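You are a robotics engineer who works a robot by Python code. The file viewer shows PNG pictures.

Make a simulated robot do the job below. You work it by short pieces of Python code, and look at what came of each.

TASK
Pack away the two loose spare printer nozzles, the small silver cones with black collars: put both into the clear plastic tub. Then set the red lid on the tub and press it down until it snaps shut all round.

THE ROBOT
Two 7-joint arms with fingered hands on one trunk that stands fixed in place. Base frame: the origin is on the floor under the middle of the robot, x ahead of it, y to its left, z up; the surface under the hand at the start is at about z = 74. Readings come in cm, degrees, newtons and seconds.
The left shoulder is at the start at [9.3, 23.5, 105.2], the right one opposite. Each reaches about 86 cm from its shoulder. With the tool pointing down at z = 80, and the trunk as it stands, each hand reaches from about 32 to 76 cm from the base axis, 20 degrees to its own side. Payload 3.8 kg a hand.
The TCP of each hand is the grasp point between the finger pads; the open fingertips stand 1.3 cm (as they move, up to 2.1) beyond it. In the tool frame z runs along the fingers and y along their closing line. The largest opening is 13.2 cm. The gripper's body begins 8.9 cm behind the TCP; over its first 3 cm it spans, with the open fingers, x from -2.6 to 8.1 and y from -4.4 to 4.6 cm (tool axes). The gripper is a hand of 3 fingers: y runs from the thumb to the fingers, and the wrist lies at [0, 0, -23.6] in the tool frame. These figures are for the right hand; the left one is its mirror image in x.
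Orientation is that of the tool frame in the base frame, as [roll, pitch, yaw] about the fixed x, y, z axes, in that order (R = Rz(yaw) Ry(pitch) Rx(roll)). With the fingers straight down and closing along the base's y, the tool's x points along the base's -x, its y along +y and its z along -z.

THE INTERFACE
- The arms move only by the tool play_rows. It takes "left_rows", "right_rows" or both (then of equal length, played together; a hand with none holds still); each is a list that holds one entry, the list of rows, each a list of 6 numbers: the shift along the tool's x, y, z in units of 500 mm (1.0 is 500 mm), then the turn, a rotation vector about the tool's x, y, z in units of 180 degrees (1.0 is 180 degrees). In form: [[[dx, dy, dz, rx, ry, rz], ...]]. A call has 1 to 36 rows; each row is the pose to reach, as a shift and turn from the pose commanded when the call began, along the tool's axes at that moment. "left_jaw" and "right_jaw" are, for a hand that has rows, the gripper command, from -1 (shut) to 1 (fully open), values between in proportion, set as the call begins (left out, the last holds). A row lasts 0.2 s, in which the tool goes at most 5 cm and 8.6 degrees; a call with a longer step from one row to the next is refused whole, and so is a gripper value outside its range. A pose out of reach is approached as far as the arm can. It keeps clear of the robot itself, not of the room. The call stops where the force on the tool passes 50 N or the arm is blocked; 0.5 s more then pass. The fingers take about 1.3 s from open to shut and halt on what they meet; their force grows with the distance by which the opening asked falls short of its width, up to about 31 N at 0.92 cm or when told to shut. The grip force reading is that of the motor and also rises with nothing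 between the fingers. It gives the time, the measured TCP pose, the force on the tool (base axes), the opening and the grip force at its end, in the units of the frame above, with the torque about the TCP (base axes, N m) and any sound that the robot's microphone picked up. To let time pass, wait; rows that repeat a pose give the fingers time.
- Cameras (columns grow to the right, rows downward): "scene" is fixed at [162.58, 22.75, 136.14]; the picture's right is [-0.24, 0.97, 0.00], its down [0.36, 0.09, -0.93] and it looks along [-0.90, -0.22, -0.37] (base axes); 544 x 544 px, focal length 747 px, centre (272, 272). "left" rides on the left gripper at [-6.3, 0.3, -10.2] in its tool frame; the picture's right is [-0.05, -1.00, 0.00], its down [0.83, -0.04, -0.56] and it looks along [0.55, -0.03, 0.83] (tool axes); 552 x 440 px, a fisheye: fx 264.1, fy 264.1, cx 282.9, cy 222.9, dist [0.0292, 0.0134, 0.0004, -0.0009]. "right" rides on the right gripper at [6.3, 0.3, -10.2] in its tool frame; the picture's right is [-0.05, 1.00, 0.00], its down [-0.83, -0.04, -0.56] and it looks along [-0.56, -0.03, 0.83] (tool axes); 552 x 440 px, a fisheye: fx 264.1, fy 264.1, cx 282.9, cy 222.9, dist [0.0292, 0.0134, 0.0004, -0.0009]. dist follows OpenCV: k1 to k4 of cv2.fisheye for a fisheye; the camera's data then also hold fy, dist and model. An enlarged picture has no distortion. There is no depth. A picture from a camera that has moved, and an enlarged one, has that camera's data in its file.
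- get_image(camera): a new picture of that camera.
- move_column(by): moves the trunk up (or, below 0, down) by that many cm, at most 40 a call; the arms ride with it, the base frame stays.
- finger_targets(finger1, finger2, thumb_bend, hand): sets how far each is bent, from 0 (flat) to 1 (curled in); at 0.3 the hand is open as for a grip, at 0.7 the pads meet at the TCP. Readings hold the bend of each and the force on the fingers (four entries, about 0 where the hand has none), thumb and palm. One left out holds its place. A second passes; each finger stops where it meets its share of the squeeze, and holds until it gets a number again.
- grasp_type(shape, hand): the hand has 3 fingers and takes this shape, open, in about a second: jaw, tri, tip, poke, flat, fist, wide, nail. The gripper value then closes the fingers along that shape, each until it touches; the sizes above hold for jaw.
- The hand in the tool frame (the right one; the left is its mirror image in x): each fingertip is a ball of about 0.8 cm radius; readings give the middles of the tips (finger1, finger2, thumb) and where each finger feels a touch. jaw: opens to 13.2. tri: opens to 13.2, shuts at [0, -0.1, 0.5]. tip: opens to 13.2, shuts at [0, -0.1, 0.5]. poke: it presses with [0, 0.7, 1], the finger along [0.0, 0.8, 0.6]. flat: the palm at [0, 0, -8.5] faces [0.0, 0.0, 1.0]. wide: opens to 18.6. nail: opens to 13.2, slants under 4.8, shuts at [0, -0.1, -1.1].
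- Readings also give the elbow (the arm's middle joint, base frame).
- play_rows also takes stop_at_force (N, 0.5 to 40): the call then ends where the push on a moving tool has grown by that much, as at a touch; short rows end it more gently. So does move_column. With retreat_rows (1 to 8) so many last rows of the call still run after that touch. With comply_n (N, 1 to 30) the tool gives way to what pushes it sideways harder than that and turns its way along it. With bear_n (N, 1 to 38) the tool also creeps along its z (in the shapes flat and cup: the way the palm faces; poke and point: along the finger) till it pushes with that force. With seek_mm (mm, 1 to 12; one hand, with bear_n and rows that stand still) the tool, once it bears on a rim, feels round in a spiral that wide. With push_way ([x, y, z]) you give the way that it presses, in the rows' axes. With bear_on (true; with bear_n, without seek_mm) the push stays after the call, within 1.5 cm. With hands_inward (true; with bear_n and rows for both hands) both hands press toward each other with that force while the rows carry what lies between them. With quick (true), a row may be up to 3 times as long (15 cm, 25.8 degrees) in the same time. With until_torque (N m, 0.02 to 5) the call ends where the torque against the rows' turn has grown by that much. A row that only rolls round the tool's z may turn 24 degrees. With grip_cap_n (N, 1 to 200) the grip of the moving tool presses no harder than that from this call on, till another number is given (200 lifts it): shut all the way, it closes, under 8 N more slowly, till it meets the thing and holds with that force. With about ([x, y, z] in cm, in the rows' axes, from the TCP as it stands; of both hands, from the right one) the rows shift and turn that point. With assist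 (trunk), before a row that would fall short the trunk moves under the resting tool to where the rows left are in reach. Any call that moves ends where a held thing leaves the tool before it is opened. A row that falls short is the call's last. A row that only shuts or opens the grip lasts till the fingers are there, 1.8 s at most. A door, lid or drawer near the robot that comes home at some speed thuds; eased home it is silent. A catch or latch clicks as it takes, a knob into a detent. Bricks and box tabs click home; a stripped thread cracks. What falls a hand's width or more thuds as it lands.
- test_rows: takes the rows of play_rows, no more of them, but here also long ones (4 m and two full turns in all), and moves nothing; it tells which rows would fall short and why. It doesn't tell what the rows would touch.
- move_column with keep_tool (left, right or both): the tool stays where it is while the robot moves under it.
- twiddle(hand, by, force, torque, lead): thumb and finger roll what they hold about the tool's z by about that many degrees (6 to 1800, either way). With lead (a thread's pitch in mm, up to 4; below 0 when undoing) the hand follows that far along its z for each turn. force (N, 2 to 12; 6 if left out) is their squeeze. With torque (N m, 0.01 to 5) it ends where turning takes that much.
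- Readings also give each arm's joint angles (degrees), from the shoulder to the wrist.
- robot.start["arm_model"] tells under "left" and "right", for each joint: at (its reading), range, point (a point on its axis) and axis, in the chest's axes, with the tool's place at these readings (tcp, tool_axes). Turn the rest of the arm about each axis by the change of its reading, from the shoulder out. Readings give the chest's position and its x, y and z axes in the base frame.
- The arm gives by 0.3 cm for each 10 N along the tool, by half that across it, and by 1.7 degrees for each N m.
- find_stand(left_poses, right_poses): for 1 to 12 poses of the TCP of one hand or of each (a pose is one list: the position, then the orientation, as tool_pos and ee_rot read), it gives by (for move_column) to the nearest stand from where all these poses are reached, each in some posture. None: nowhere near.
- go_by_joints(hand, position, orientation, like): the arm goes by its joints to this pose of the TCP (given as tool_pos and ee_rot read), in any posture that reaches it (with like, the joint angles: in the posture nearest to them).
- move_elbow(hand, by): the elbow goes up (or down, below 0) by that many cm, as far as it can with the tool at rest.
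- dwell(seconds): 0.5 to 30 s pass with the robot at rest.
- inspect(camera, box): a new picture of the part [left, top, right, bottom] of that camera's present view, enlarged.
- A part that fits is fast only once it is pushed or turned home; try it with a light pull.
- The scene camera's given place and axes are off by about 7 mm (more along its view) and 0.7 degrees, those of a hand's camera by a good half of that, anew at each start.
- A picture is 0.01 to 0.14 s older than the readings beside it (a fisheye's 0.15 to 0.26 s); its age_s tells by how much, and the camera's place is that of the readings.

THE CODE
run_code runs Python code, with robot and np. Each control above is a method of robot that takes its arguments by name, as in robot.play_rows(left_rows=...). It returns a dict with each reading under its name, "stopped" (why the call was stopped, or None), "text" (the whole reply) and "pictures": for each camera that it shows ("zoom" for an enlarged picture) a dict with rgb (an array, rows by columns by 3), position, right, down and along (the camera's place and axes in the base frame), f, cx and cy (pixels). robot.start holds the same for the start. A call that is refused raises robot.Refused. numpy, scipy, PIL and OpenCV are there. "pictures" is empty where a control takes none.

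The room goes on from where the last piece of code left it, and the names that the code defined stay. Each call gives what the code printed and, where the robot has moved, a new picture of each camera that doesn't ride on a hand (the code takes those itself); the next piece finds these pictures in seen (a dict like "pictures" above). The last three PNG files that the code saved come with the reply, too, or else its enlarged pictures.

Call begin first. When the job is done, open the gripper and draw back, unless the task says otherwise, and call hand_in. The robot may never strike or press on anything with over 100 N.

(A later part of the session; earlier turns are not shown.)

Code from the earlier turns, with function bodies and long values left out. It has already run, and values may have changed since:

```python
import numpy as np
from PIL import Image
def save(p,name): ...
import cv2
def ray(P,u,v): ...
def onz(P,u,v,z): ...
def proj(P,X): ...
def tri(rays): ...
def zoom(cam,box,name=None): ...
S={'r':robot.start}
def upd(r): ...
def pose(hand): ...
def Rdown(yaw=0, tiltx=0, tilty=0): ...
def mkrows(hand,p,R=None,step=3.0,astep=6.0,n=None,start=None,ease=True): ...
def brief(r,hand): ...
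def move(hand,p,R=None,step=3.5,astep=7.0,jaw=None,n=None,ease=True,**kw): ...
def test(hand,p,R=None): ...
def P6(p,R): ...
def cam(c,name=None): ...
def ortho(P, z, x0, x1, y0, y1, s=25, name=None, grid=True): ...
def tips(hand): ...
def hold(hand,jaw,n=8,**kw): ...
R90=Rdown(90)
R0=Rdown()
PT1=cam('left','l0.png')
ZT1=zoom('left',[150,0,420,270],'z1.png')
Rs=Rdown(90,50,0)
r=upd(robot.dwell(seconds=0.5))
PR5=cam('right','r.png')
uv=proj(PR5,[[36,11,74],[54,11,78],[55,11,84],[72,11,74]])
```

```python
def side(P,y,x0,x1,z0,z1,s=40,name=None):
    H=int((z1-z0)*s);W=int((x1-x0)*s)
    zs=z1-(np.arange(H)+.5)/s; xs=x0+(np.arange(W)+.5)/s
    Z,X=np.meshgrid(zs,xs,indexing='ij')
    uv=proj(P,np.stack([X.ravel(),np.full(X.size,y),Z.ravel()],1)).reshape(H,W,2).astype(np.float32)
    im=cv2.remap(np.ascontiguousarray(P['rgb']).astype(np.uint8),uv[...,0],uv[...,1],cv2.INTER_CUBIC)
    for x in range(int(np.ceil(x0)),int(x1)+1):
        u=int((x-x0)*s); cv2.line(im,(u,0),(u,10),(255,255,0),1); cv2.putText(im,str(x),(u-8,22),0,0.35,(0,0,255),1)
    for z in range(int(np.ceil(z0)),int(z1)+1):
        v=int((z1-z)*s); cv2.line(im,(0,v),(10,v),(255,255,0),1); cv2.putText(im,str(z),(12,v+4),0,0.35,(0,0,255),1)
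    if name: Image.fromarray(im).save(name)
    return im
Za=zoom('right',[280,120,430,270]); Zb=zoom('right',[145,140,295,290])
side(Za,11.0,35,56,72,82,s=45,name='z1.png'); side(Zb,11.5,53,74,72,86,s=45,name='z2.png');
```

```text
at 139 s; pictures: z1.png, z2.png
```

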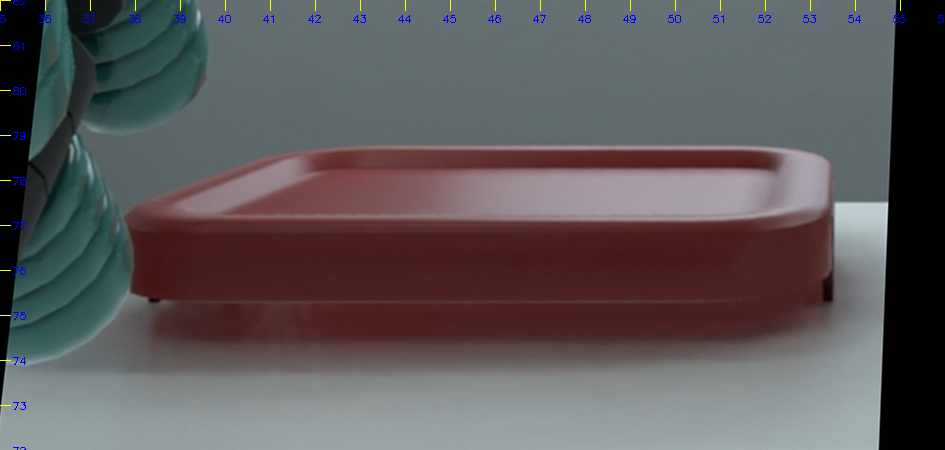

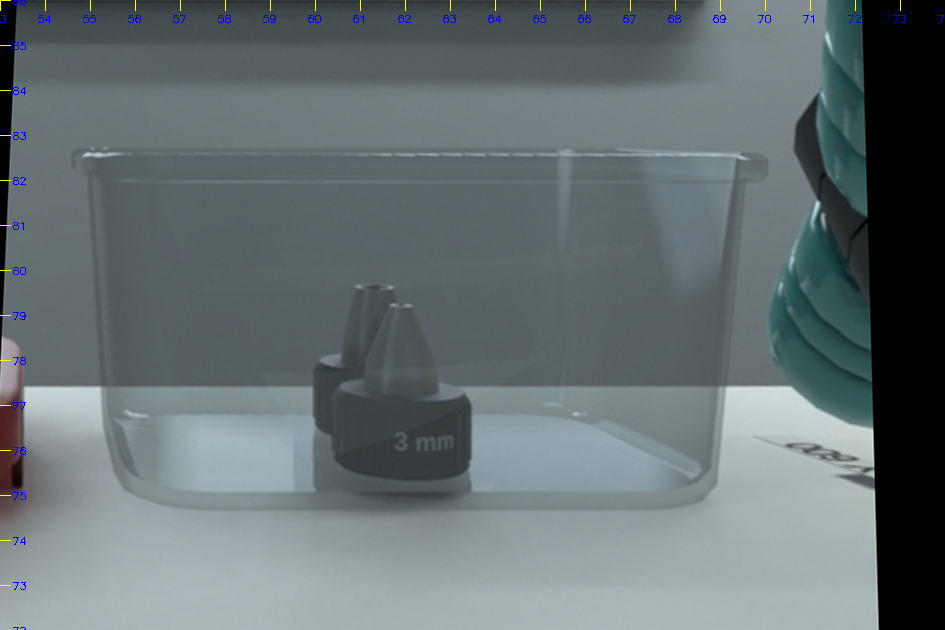

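```python
r=move('left',[45,17.1,93],R0,step=3)
r=move('left',[45,17.1,87],R0,step=2)
r=upd(robot.dwell(seconds=0.5)); brief(r,'left')
PD1=cam('left','l.png'); poseD1=pose('left')
ZD1=zoom('left',[170,20,400,250])
ortho(ZD1,76.4,34,56,8,26,s=36,name='o.png');
ortho(ZT1,82.3,52,74,8,26,s=36,name='o2.png');
```

```text
left t 141.4 stop None pos [45.07, 17.12, 92.94] rot [179.7, 0.0, 179.9] F [-0.3, 0.2, 0.6] M [0.01, 0.0, 0.01] w 18.54 g 0.0
left t 142.9 stop None pos [44.82, 17.14, 87.06] rot [-179.8, 0.0, 179.8] F [-1.1, -0.3, -0.4] M [0.0, 0.02, -0.02] w 18.54 g 0.1
left t 143.4 stop None pos [44.78, 17.14, 87.05] rot [-179.8, 0.0, 179.8] F [-0.1, -0.4, 0.0] M [0.02, 0.02, 0.0] w 18.54 g 0.0
at 143 s; pictures: scene, l.png, o.png, o2.png
```

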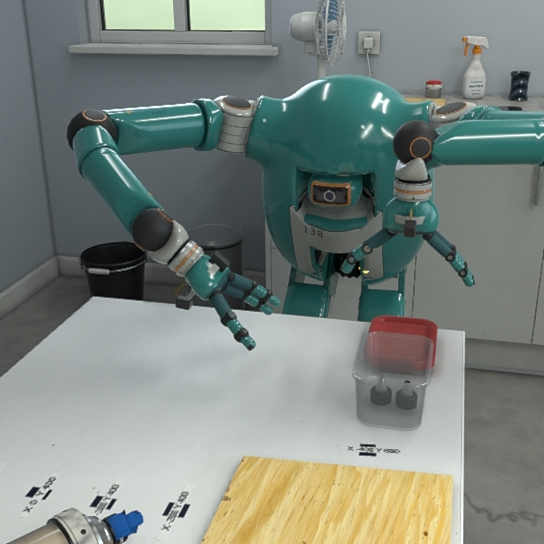

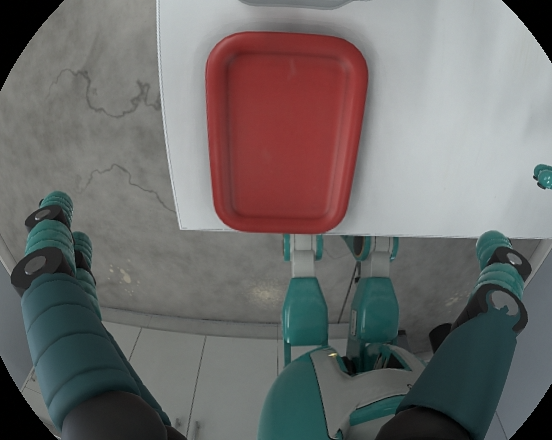

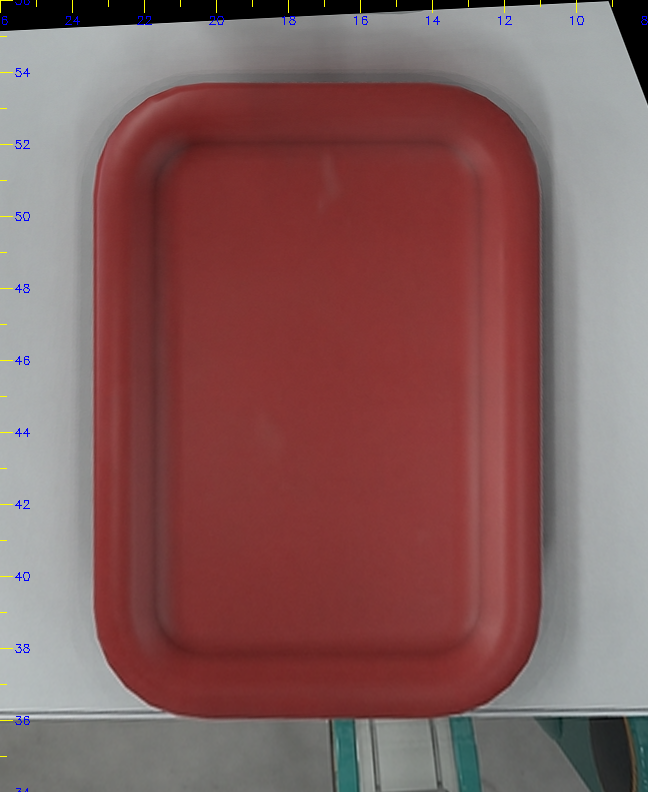

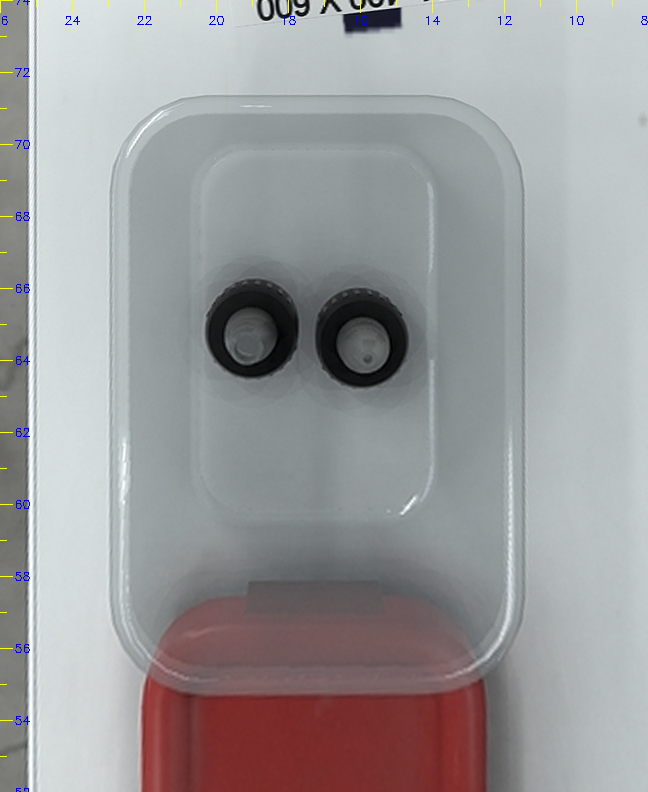

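```python
r=hold('left',0.52,n=4); print(r['left_fingertips'])
r=move('left',[44.85,17.2,79.5],R0,step=2)
print(tips('left'))
tz=np.mean(np.array(r['left_fingertips'])[:,2]); print(tz)
r=move('left',[44.85,17.2,75.75+tz],R0,step=0.4,stop_at_force=3)
print(tips('left'))
PD2=cam('left','l.png')
ZH=zoom('scene',[335,240,475,380],'z3.png')
Za=zoom('right',[280,120,430,270]); side(Za,11.0,35,56,72,84,s=45,name='z1.png');
```

```text
left t 145.6 stop None pos [44.78, 17.14, 87.06] rot [-179.8, 0.0, 179.8] F [0.5, -0.5, 0.5] M [-0.02, -0.02, -0.02] w 13.9 g 0.0
[[-1.24, 7.82, 0.3], [1.19, 7.8, 0.11], [0.01, -8.01, 0.09]]
left t 147.0 stop None pos [44.87, 17.05, 79.55] rot [-179.7, -0.2, -179.8] F [0.0, -0.2, -0.5] M [0.0, -0.01, 0.04] w 13.93 g 0.0
[[46.08 24.87 79.2 ]
 [43.65 24.86 79.36]
 [44.89  9.04 79.5 ]]
0.17999999999999997
left t 150.0 stop None pos [44.8, 17.28, 75.82] rot [179.6, -0.1, 179.7] F [-0.4, -0.1, 0.2] M [0.02, -0.03, -0.03] w 13.93 g 0.1
[[46.08 25.1  75.57]
 [43.65 25.11 75.73]
 [44.75  9.27 75.67]]
at 150 s; pictures: scene, l.png, z3.png, z1.png
```

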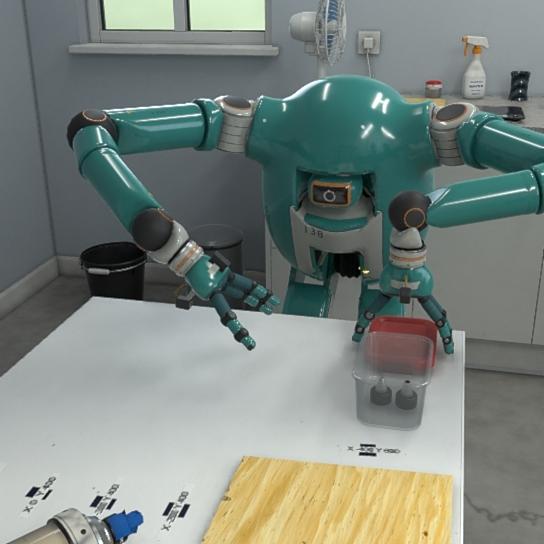

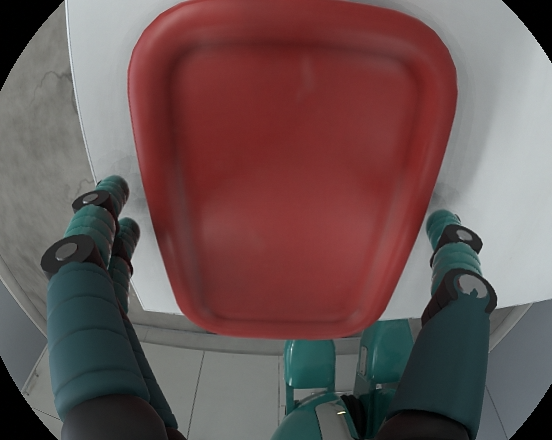

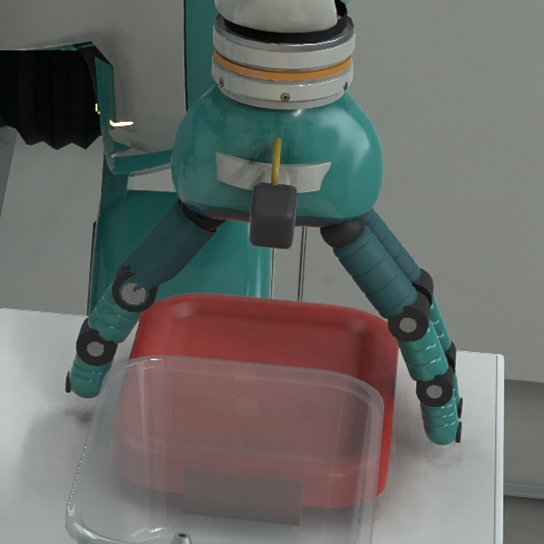

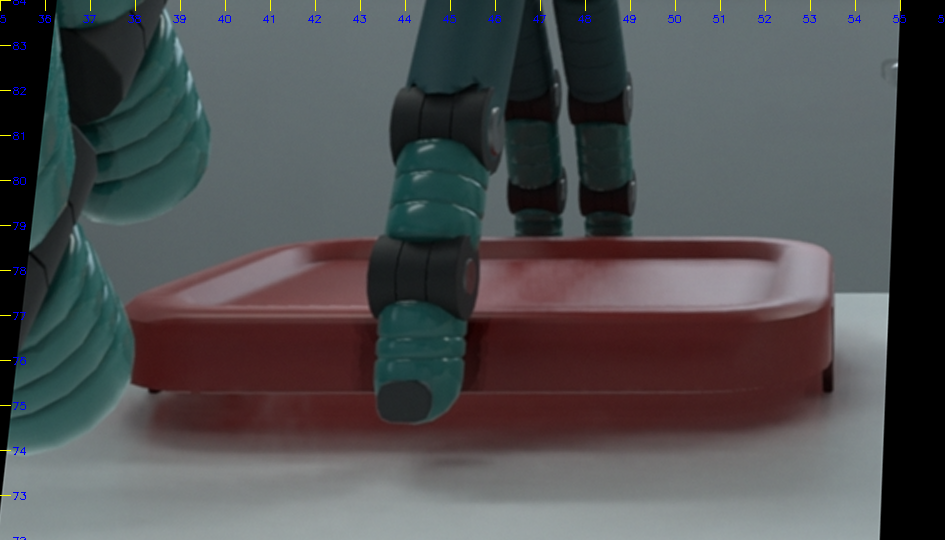

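```python
r=move('left',[44.85,17.2,76.1],R0,n=2)
r=hold('left',-1,n=8,grip_cap_n=12)
print(r['left_finger forces'],tips('left'))
poseG=pose('left')
PD3=cam('left','l.png')
ZH=zoom('scene',[335,240,475,380],'z3.png')
Za=zoom('right',[280,120,430,270]); side(Za,11.0,35,56,72,84,s=45,name='z1.png');
```

```text
left t 150.7 stop None pos [45.0, 17.15, 76.04] rot [-179.9, -0.1, -179.8] F [-0.3, 0.1, -0.2] M [0.04, 0.0, -0.04] w 13.93 g 0.0
left t 153.3 stop None pos [44.99, 17.13, 76.07] rot [-179.8, -0.1, -179.8] F [0.1, 0.3, 0.9] M [-0.01, -0.03, 0.04] w 11.56 g 12.0
[6.2, 5.8, 0.0, 0.1, 11.9, 0.0] [[46.19 23.58 75.39]
 [43.73 23.53 75.5 ]
 [44.99 10.29 75.61]]
at 153 s; pictures: scene, l.png, z3.png, z1.png
```

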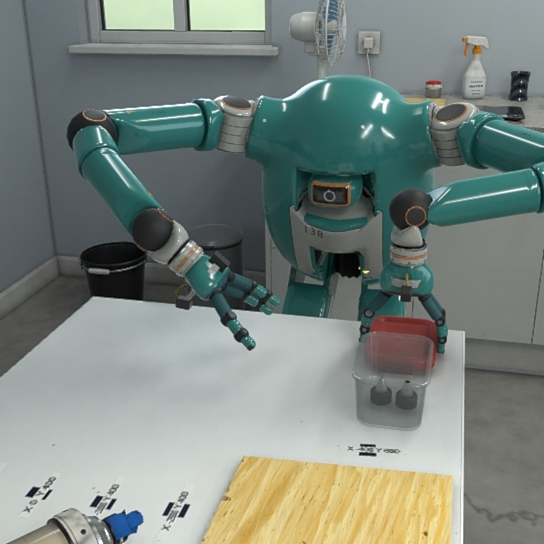

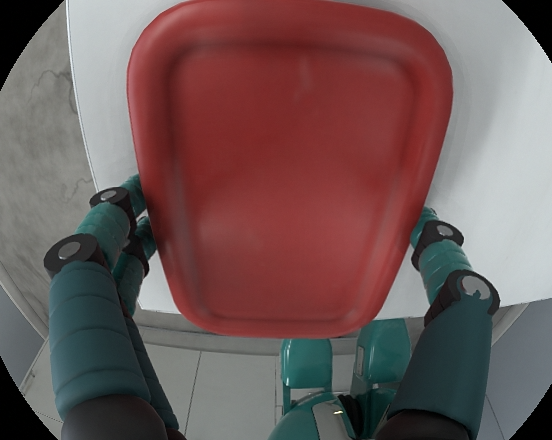

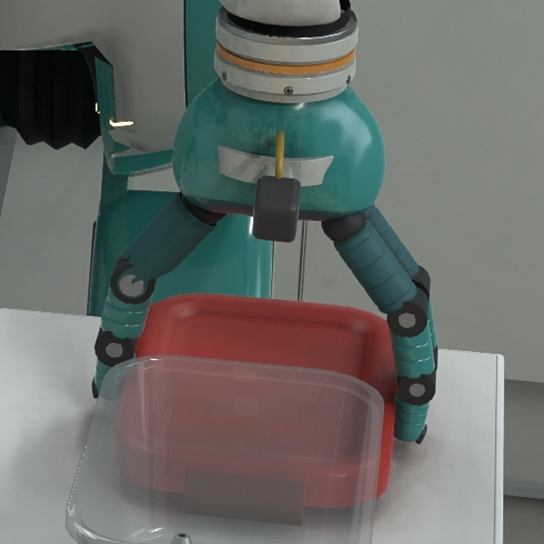

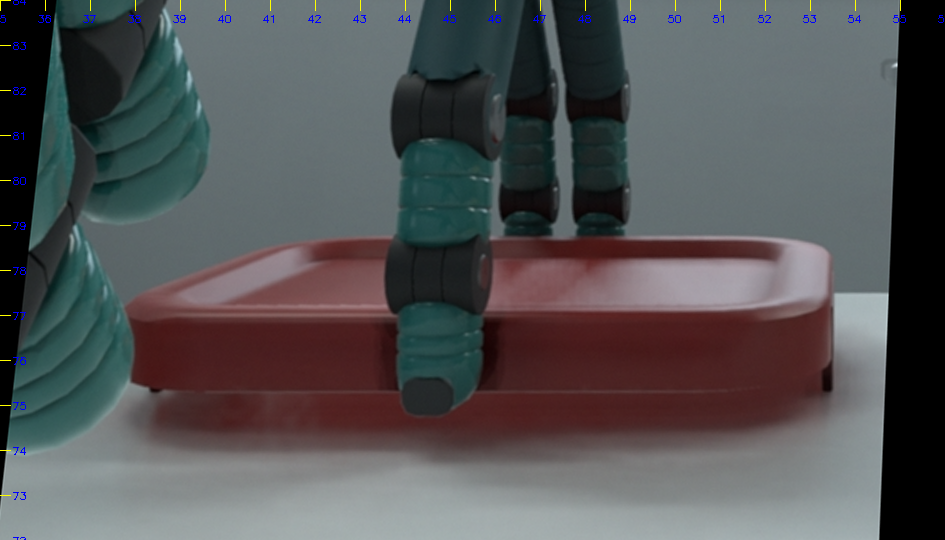

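```python
def lidmask(im):
    im=im.astype(int); return ((im[...,0]-im[...,1]>22)&(im[...,0]-im[...,2]>20)).astype(np.uint8)
def lidfit(P,z,xc,yc,s=40):
    im=ortho(P,z,xc-11,xc+11,yc-9,yc+9,s=s,grid=False); m=lidmask(im)
    m=cv2.morphologyEx(m,cv2.MORPH_OPEN,np.ones((5,5),np.uint8))
    c=max(cv2.findContours(m,cv2.RETR_EXTERNAL,cv2.CHAIN_APPROX_NONE)[0],key=cv2.contourArea)[:,0,:]
    X=xc+11-(c[:,1]+.5)/s; Y=yc+9-(c[:,0]+.5)/s
    out={}
    for nm,sel in [('L',(Y>yc)&(abs(X-xc)<5)),('R',(Y<yc)&(abs(X-xc)<5))]:
        k=np.polyfit(X[sel]-xc,Y[sel],1); out[nm]=(round(k[1],2),round(np.degrees(k[0]),2))
    for nm,sel in [('far',(X>xc)&(abs(Y-yc)<2.5)),('near',(X<xc)&(abs(Y-yc)<2.5))]:
        k=np.polyfit(Y[sel]-yc,X[sel],1); out[nm]=(round(k[1],2),round(-np.degrees(k[0]),2))
    return out
for P in (PD1,PD2,PD3): print(lidfit(P,76.9,45,17.1))
r=move('left',[44.9,17.13,80],R0,step=0.8)
print(r['left_finger forces'])
r=move('left',[44.9,17.13,87.5],R0,step=1.5)
r=upd(robot.dwell(seconds=0.5)); brief(r,'left')
PD4=cam('left','l.png'); p,_=pose('left')
print(lidfit(PD4,76.9+p[2]-poseG[0][2],45,17.1))
Za=zoom('right',[280,200,430,350]); side(Za,11.0,35,56,82,94,s=45,name='z1.png');
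```

```text
{'L': (np.float64(23.33), np.float64(-0.03)), 'R': (np.float64(11.15), np.float64(0.17)), 'far': (np.float64(53.69), np.float64(0.15)), 'near': (np.float64(36.42), np.float64(0.85))}
{'L': (np.float64(23.2), np.float64(0.09)), 'R': (np.float64(11.1), np.float64(0.32)), 'far': (np.float64(53.43), np.float64(2.92)), 'near': (np.float64(36.18), np.float64(2.18))}
{'L': (np.float64(23.36), np.float64(0.07)), 'R': (np.float64(10.82), np.float64(0.27)), 'far': (np.float64(53.58), np.float64(2.63)), 'near': (np.float64(35.62), np.float64(2.74))}
left t 155.3 stop None pos [44.76, 17.07, 80.08] rot [-179.9, -0.1, -179.8] F [0.3, -0.7, -0.7] M [0.02, -0.01, 0.02] w 11.43 g 11.8
[5.8, 5.7, 0.0, 0.0, 11.5, 0.0]
left t 157.2 stop None pos [44.79, 17.39, 87.41] rot [-180.0, 0.3, 179.7] F [-0.3, -0.5, -0.3] M [0.04, 0.01, -0.01] w 11.43 g 12.4
left t 157.7 stop None pos [44.79, 17.41, 87.38] rot [-180.0, 0.3, 179.7] F [0.1, 0.5, 0.7] M [-0.02, 0.01, 0.0] w 11.43 g 12.4
{'L': (np.float64(23.49), np.float64(-0.18)), 'R': (np.float64(11.06), np.float64(-0.77)), 'far': (np.float64(53.55), np.float64(2.16)), 'near': (np.float64(35.9), np.float64(1.26))}
at 158 s; pictures: scene, l.png, z1.png
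```

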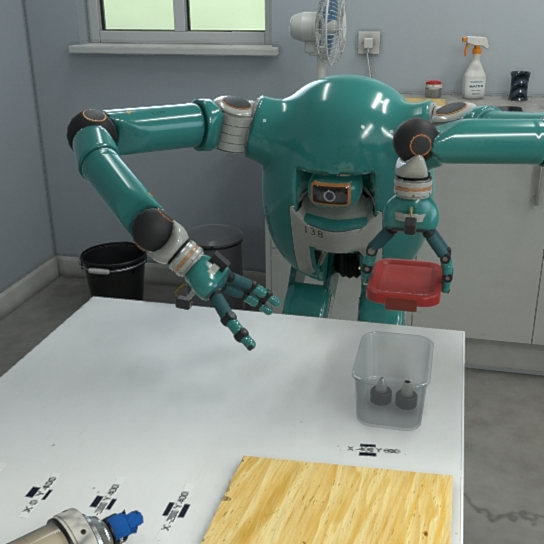

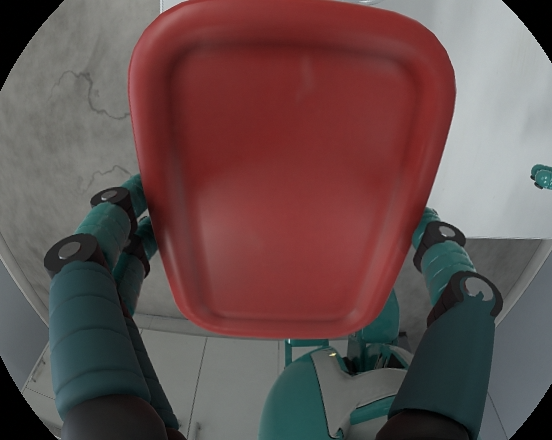

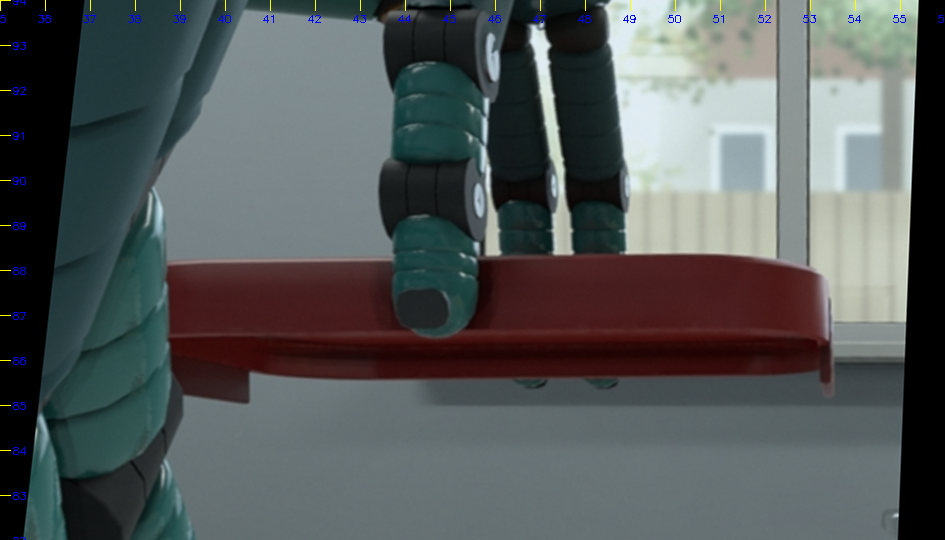

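```python
test('right',[62.9,-3,81.2],Rs)
r=move('right',[62.9,-3,81.2],Rs,step=2.5)
r=move('left',[63.1,17.1,87.4],R0,step=2)
r=move('left',[63.1,17.1,85.4],R0,step=0.6)
r=upd(robot.dwell(seconds=0.5)); brief(r,'left')
PR6=cam('right','r.png'); print(PR6['position'])
def sideview(name='z1.png',z0=78,z1=88,y=11.5):
    P=cam('right'); uv=proj(P,[[52,y,83],[74,y,83]])
    c=uv.mean(0); h=abs(uv[0,0]-uv[1,0])/2
    ims=[]
    for x0,x1 in [(52.5,63),(63,73.5)]:
        uv=proj(P,[[x0-.3,y,z0],[x1+.3,y,z0],[x0-.3,y,z1],[x1+.3,y,z1]])
        lo=uv.min(0)-2; hi=uv.max(0)+2
        Z=zoom('right',[lo[0],lo[1],hi[0],hi[1]])
        ims.append(side(Z,y,x0,x1,z0,z1,s=60))
    im=np.hstack(ims); Image.fromarray(im).save(name); return im
sideview();
ZH=zoom('scene',[340,290,460,410],'z3.png')
```

```text
every row is in reach
right fingertips at the last pose, as now bent (base frame): [[55.6, -3.4, 80.0], [55.6, -1.8, 81.9], [70.5, -2.7, 81.0]]
right t 159.3 stop None pos [62.8, -2.99, 81.2] rot [179.7, 50.0, -90.2] F [0.3, 0.2, 0.1] M [-0.02, 0.01, -0.02] w 13.02 g 0.1
left t 162.5 stop None pos [63.27, 16.85, 87.39] rot [-180.0, 0.2, -179.9] F [0.2, 0.1, -0.2] M [-0.01, 0.0, 0.01] w 11.41 g 11.9
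left t 164.0 stop None pos [63.08, 17.14, 85.43] rot [-180.0, 0.2, -179.8] F [-0.1, 0.0, -0.6] M [-0.02, -0.03, 0.0] w 11.41 g 12.1
left t 164.5 stop None pos [63.08, 17.13, 85.43] rot [-180.0, 0.2, -179.8] F [-0.5, -0.9, -0.3] M [0.02, 0.0, 0.0] w 11.41 g 11.5
[ 62.49 -14.91  82.99]
at 165 s; pictures: scene, r.png, z1.png, z3.png
```

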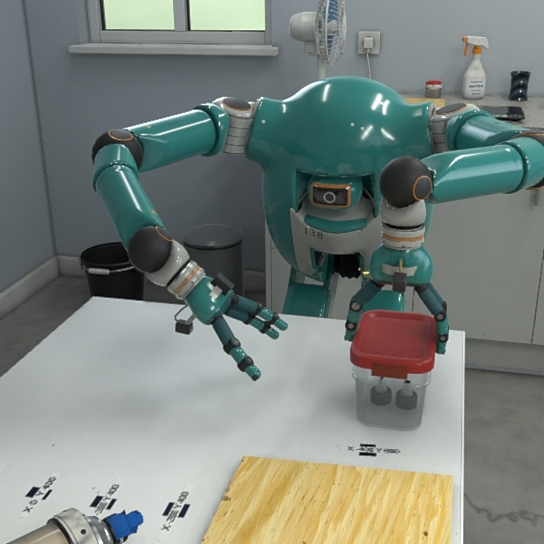

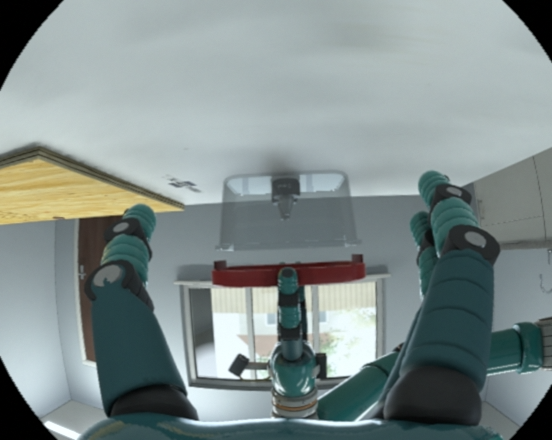

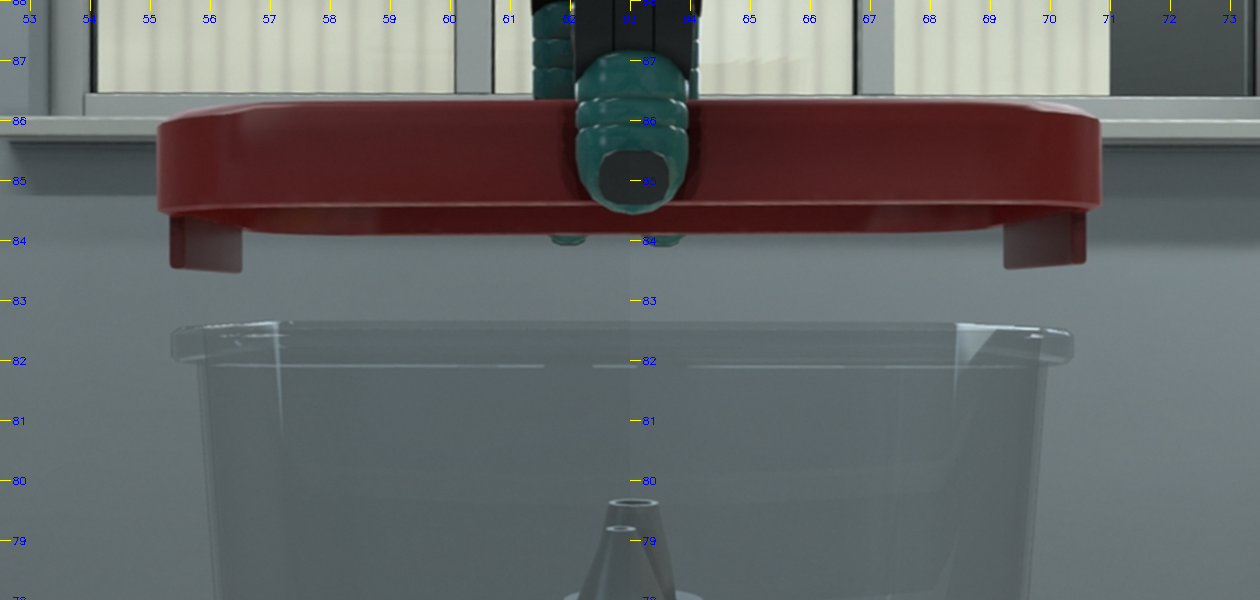

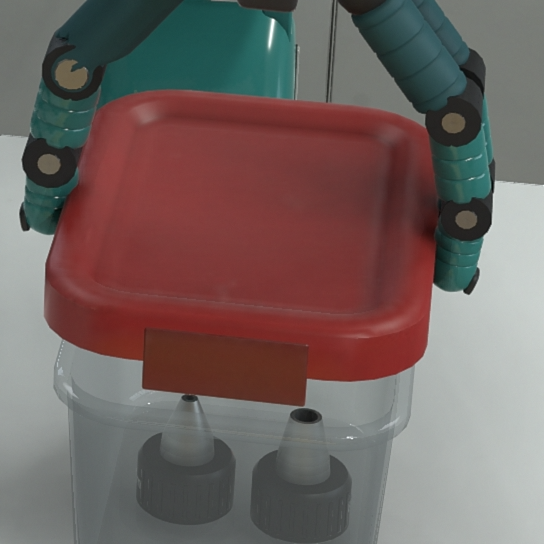

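```python
def onx(P,u,v,x):
    o,d=ray(P,u,v); return o+d*(x-o[0])/d[0]
ZL=zoom('scene',[342,345,382,385],'z1.png'); ZR=zoom('scene',[405,350,445,390],'z2.png')
print([onx(ZH,*p,68.7) for p in [(45,305),(427,342),(53,388),(410,415)]])
print([onx(ZH,*p,71.3) for p in [(142,389),(305,405)]])
```

```text
[array([68.7 , 11.05, 85.11]), array([68.7 , 22.79, 85.35]), array([68.7 , 11.42, 82.18]), array([68.7 , 22.48, 82.75])]
[array([71.3 , 14.46, 84.02]), array([71.3 , 19.37, 84.14])]
at 165 s; pictures: z1.png, z2.png
```

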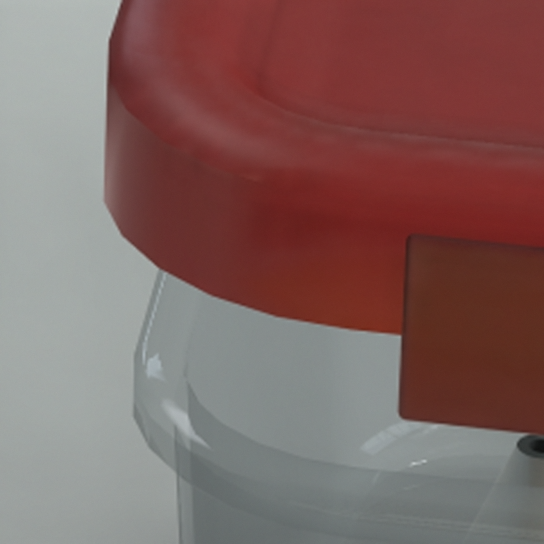

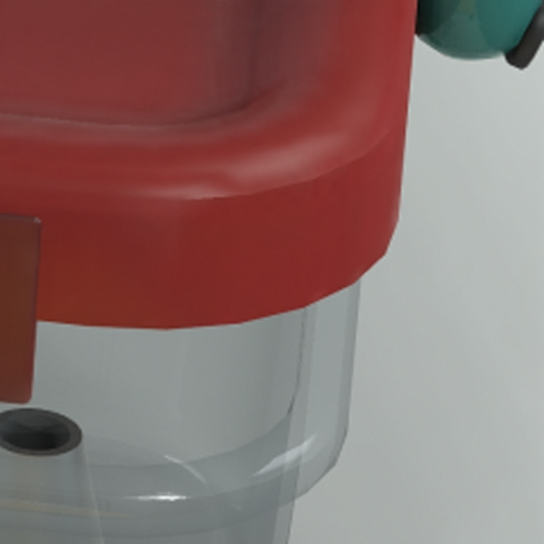

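```python
print(onx(ZL,104,195,68.7),onx(ZL,134,400,68.7),onx(ZR,398,215,68.7),onx(ZR,348,435,68.7))
def rel(hand,d,n=None,step=0.2,rot=None,jaw=None,**kw):
    p,R=pose(hand); dt=R.inv().apply(np.array(d,float))
    rv=np.zeros(3) if rot is None else R.inv().apply(np.array(rot,float))
    if n is None: n=int(max(1,np.ceil(np.linalg.norm(d)/step)))
    rows=[[float(x) for x in list(dt*i/n/50)+list(rv*i/n/180)] for i in range(1,n+1)]
    a={hand+'_rows':[rows]}
    if jaw is not None: a[hand+'_jaw']=float(jaw)
    r=upd(robot.play_rows(**a,**kw)); brief(r,hand); return r
r=rel('left',[-0.11,0.02,-0.8],step=0.15,stop_at_force=2.5)
sideview();
ZH=zoom('scene',[340,290,460,410],'z3.png')
```

```text
[68.7  11.02 84.77] [68.7  11.43 82.38] [68.7  22.8  85.29] [68.7  22.5  82.68]
left t 166.2 stop None pos [62.95, 17.25, 84.67] rot [-180.0, 0.2, -179.8] F [0.3, -1.0, 0.2] M [-0.01, 0.0, 0.03] w 11.41 g 11.6
at 166 s; pictures: scene, z1.png, z3.png
```

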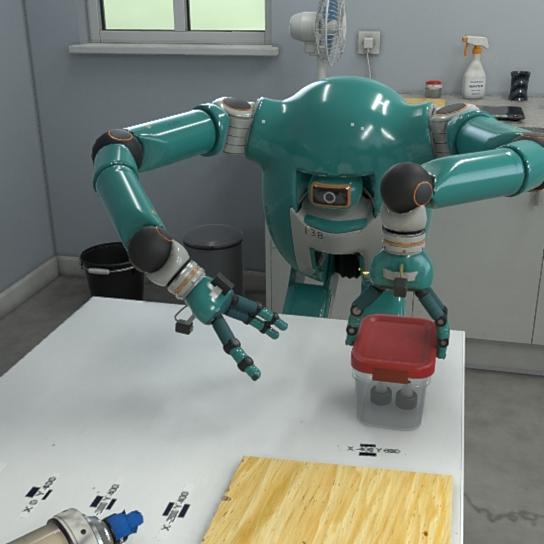

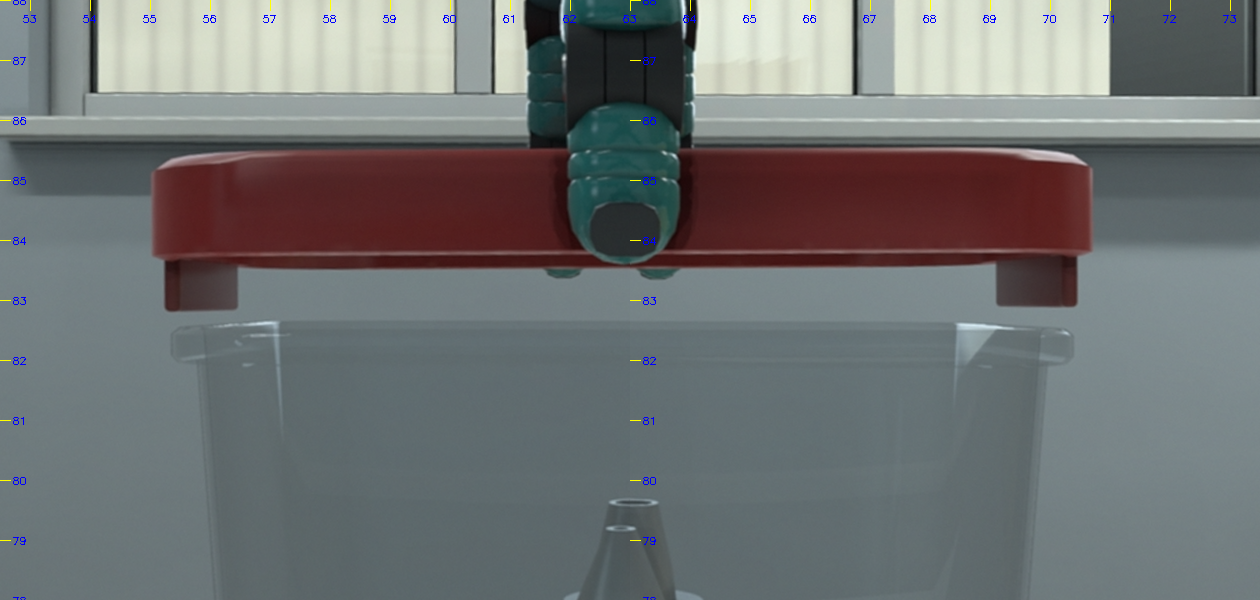

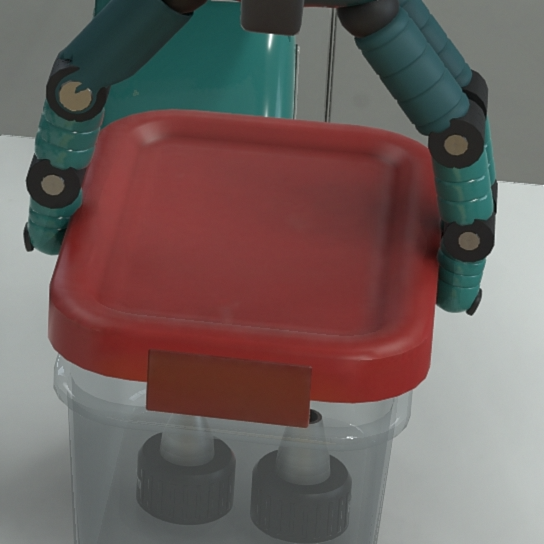

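```python
r=rel('left',[0,-0.04,-3.0],step=0.12,stop_at_force=4)
print(r['left_finger forces'])
sideview();
ZH=zoom('scene',[340,290,460,410],'z3.png')
```

```text
left t 171.7 stop stopped in row 25 (left hand): the force on the tool changed by as much as was asked; the commanded pose now lies on the row's line, as far along as the tool got pos [62.97, 17.16, 82.32] rot [179.9, 0.0, -179.8] F [0.3, 0.9, 1.5] M [0.04, 0.02, -0.03] w 11.4 g 11.8
[5.9, 5.8, 0.1, 0.1, 11.4, 0.0]
at 172 s; pictures: scene, z1.png, z3.png
```

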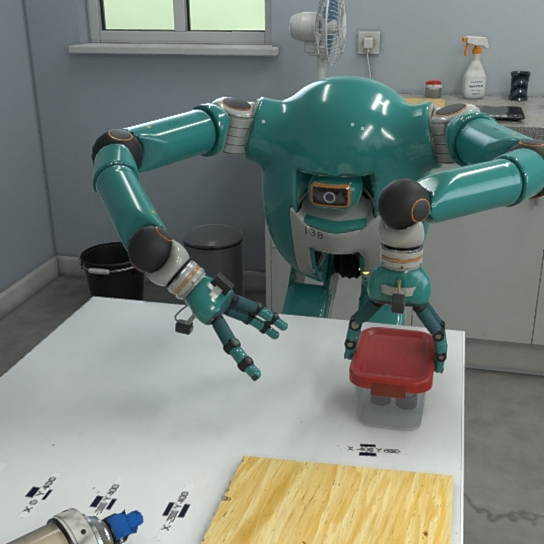

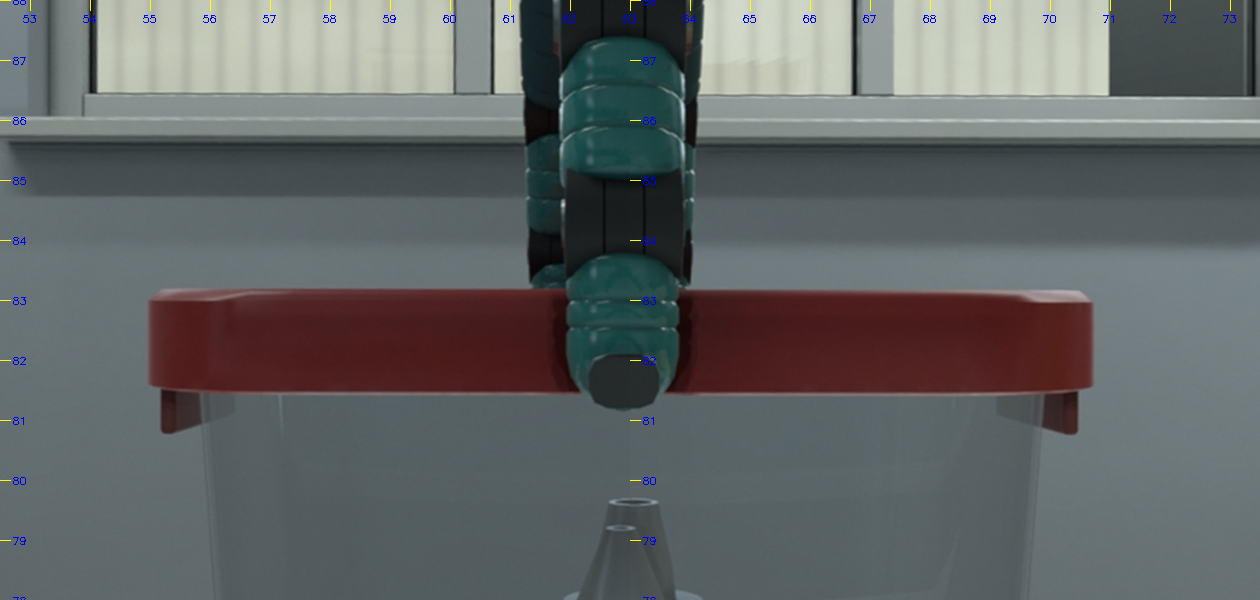

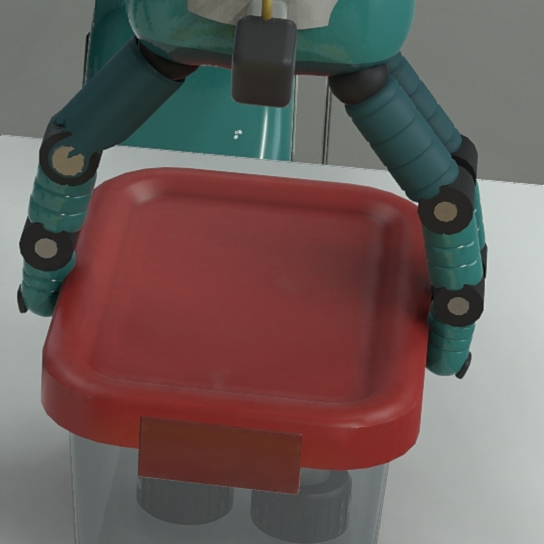

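```python
r=hold('left',0.55,n=5)
r=rel('left',[0,0,8],step=1.0)
r=upd(robot.grasp_type(shape='fist',hand='left')); print(r['text'])
im0=sideview(z0=79,z1=93)
ZH=zoom('scene',[330,250,480,400],'z3.png')
PL6=cam('left','l.png')
```

```text
left t 174.1 stop None pos [62.97, 17.17, 82.28] rot [-180.0, 0.0, -179.7] F [1.1, 0.6, 0.4] M [0.02, 0.01, 0.0] w 14.21 g 0.1
   >> heard: snap
left t 176.1 stop None pos [62.95, 17.22, 90.52] rot [-180.0, 0.0, -179.8] F [0.2, -0.6, -1.2] M [-0.04, 0.0, 0.03] w 14.21 g 0.1
t: 177.7
left_tool_pos: [62.95, 17.22, 90.53]
left_ee_rot: [-180.0, 0.0, -179.8]
left_wrist_force: [0.8, 0.3, 0.3]
left_moment: [0.0, 0.01, 0.02]
left_width: 0.0
left_grip_force: 0.0
left_shape: fist
left_bend: [1.0, 1.0, 0.89]
left_finger forces: [0.0, 0.0, 0.1, 0.1, 0.1, 0.0]
left_fingertips: [[-1.16, -3.63, -7.4], [1.21, -3.61, -7.53], [0.03, 0.75, -0.36]]
left_joint angles: [118.1, 52.7, -71.2, 68.5, -85.4, 97.6, -47.2]
left_elbow: [39.24, 35.24, 109.72]
right_tool_pos: [62.79, -3.03, 81.2]
right_ee_rot: [179.9, 49.9, -90.2]
right_wrist_force: [0.9, -0.4, -0.6]
right_moment: [0.01, 0.02, -0.03]
right_width: 13.02
right_grip_force: 0.2
right_shape: tri
right_bend: [0.3, 0.3, 0.31]
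right_finger forces: [0.0, 0.0, 0.1, 0.0, 0.1, 0.0]
right_fingertips: [[1.24, 7.41, 0.42], [-1.2, 7.37, 0.44], [-0.01, -7.51, 0.46]]
right_joint angles: [110.1, 53.8, -91.2, 69.8, -30.6, 49.1, 12.3]
right_elbow: [38.74, -36.68, 104.95]
trunk travel left (down, up): [-35.1, 13.1]
chest position: [4.68, 0.07, 105.02]
chest axes: [[0.8743, 0.0, -0.4853], [0.0, 1.0, 0.0], [0.4853, 0.0, 0.8743]]
at 178 s; pictures: scene, z1.png, z3.png, l.png
```

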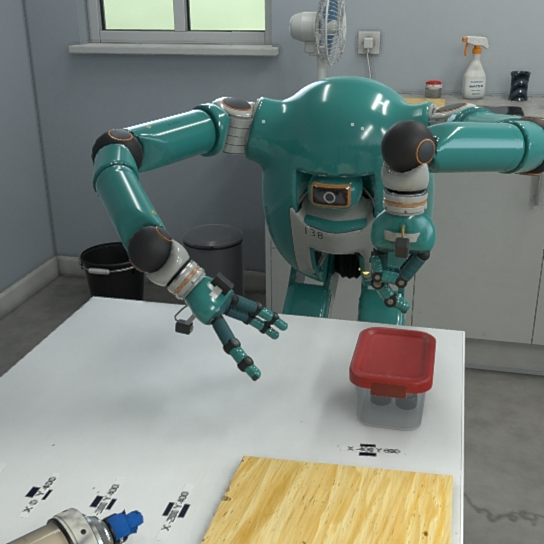

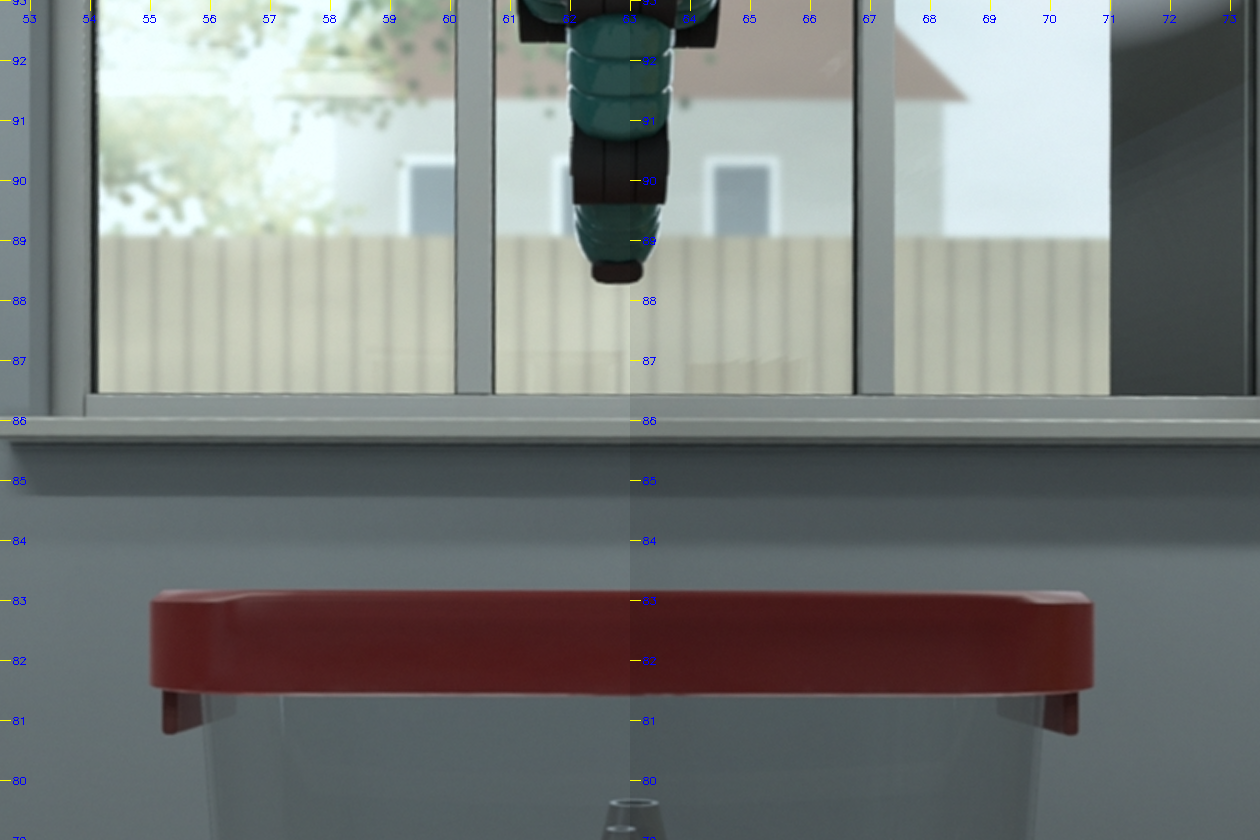

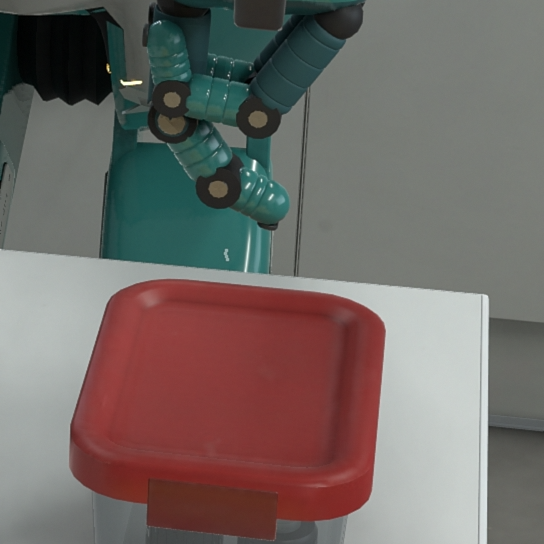

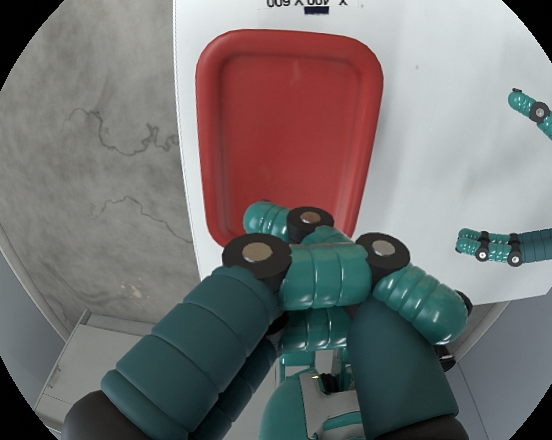

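```python
r=upd(robot.grasp_type(shape='jaw',hand='left'))
r=hold('left',-1,n=8,grip_cap_n=200); print(r['left_fingertips'])
CX,CY=62.97,16.97
r=move('left',[CX,CY,85.2],R0,step=1.5)
r=rel('left',[0,0,-2.0],step=0.12,stop_at_force=3)
print(tips('left'))
for f in (15,25,35):
    r=upd(robot.play_rows(left_rows=[[[0]*6]*10],bear_n=f)); brief(r,'left'); print('   ',r['left_finger forces'],tips('left')[:,2])
    if r['stopped']: break
im1=sideview(z0=79,z1=93)
```

```text
left t 185.1 stop None pos [62.95, 17.22, 90.53] rot [-180.0, 0.0, -179.8] F [-0.1, 0.4, -0.9] M [0.01, -0.02, 0.02] w 0.01 g 30.7
[[-1.27, -2.94, -1.86], [1.23, -2.72, -1.77], [0.06, 0.08, 0.25]]
left t 186.7 stop None pos [62.97, 17.0, 84.98] rot [180.0, 0.0, 179.7] F [0.3, -0.2, -0.1] M [-0.01, 0.01, 0.01] w 0.01 g 30.3
left t 189.7 stop stopped in row 13 (left hand): the force on the tool changed by as much as was asked; the commanded pose now lies on the row's line, as far along as the tool got pos [62.99, 16.91, 83.74] rot [-179.9, -0.1, 179.7] F [-0.5, -0.2, 0.8] M [0.02, -0.01, -0.03] w 0.01 g 30.6
[[64.18 14.04 85.46]
 [61.75 14.2  85.52]
 [63.04 17.16 83.51]]
left t 191.8 stop None pos [63.0, 16.67, 83.54] rot [-179.7, 0.4, 179.7] F [1.1, -2.4, 14.3] M [0.07, 0.02, 0.01] w 0.01 g 30.5
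    [0.0, 0.0, 0.1, 0.0, 25.1, 0.0] [85.28 85.32 83.47]
left t 194.0 stop None pos [63.13, 16.45, 83.42] rot [-179.8, 0.6, 179.5] F [0.3, -5.4, 24.6] M [0.15, 0.02, 0.01] w 0.01 g 31.1
    [0.0, 0.1, 0.1, 0.1, 39.5, 0.0] [85.19 84.99 83.55]
left t 196.2 stop None pos [63.07, 16.15, 82.99] rot [-179.8, 0.7, 179.5] F [-1.1, -9.8, 34.6] M [0.31, 0.12, 0.01] w 0.01 g 30.7
    [0.0, 0.1, 0.0, 0.0, 45.4, 0.1] [84.56 84.34 83.4 ]
at 196 s; pictures: scene, z1.png
```

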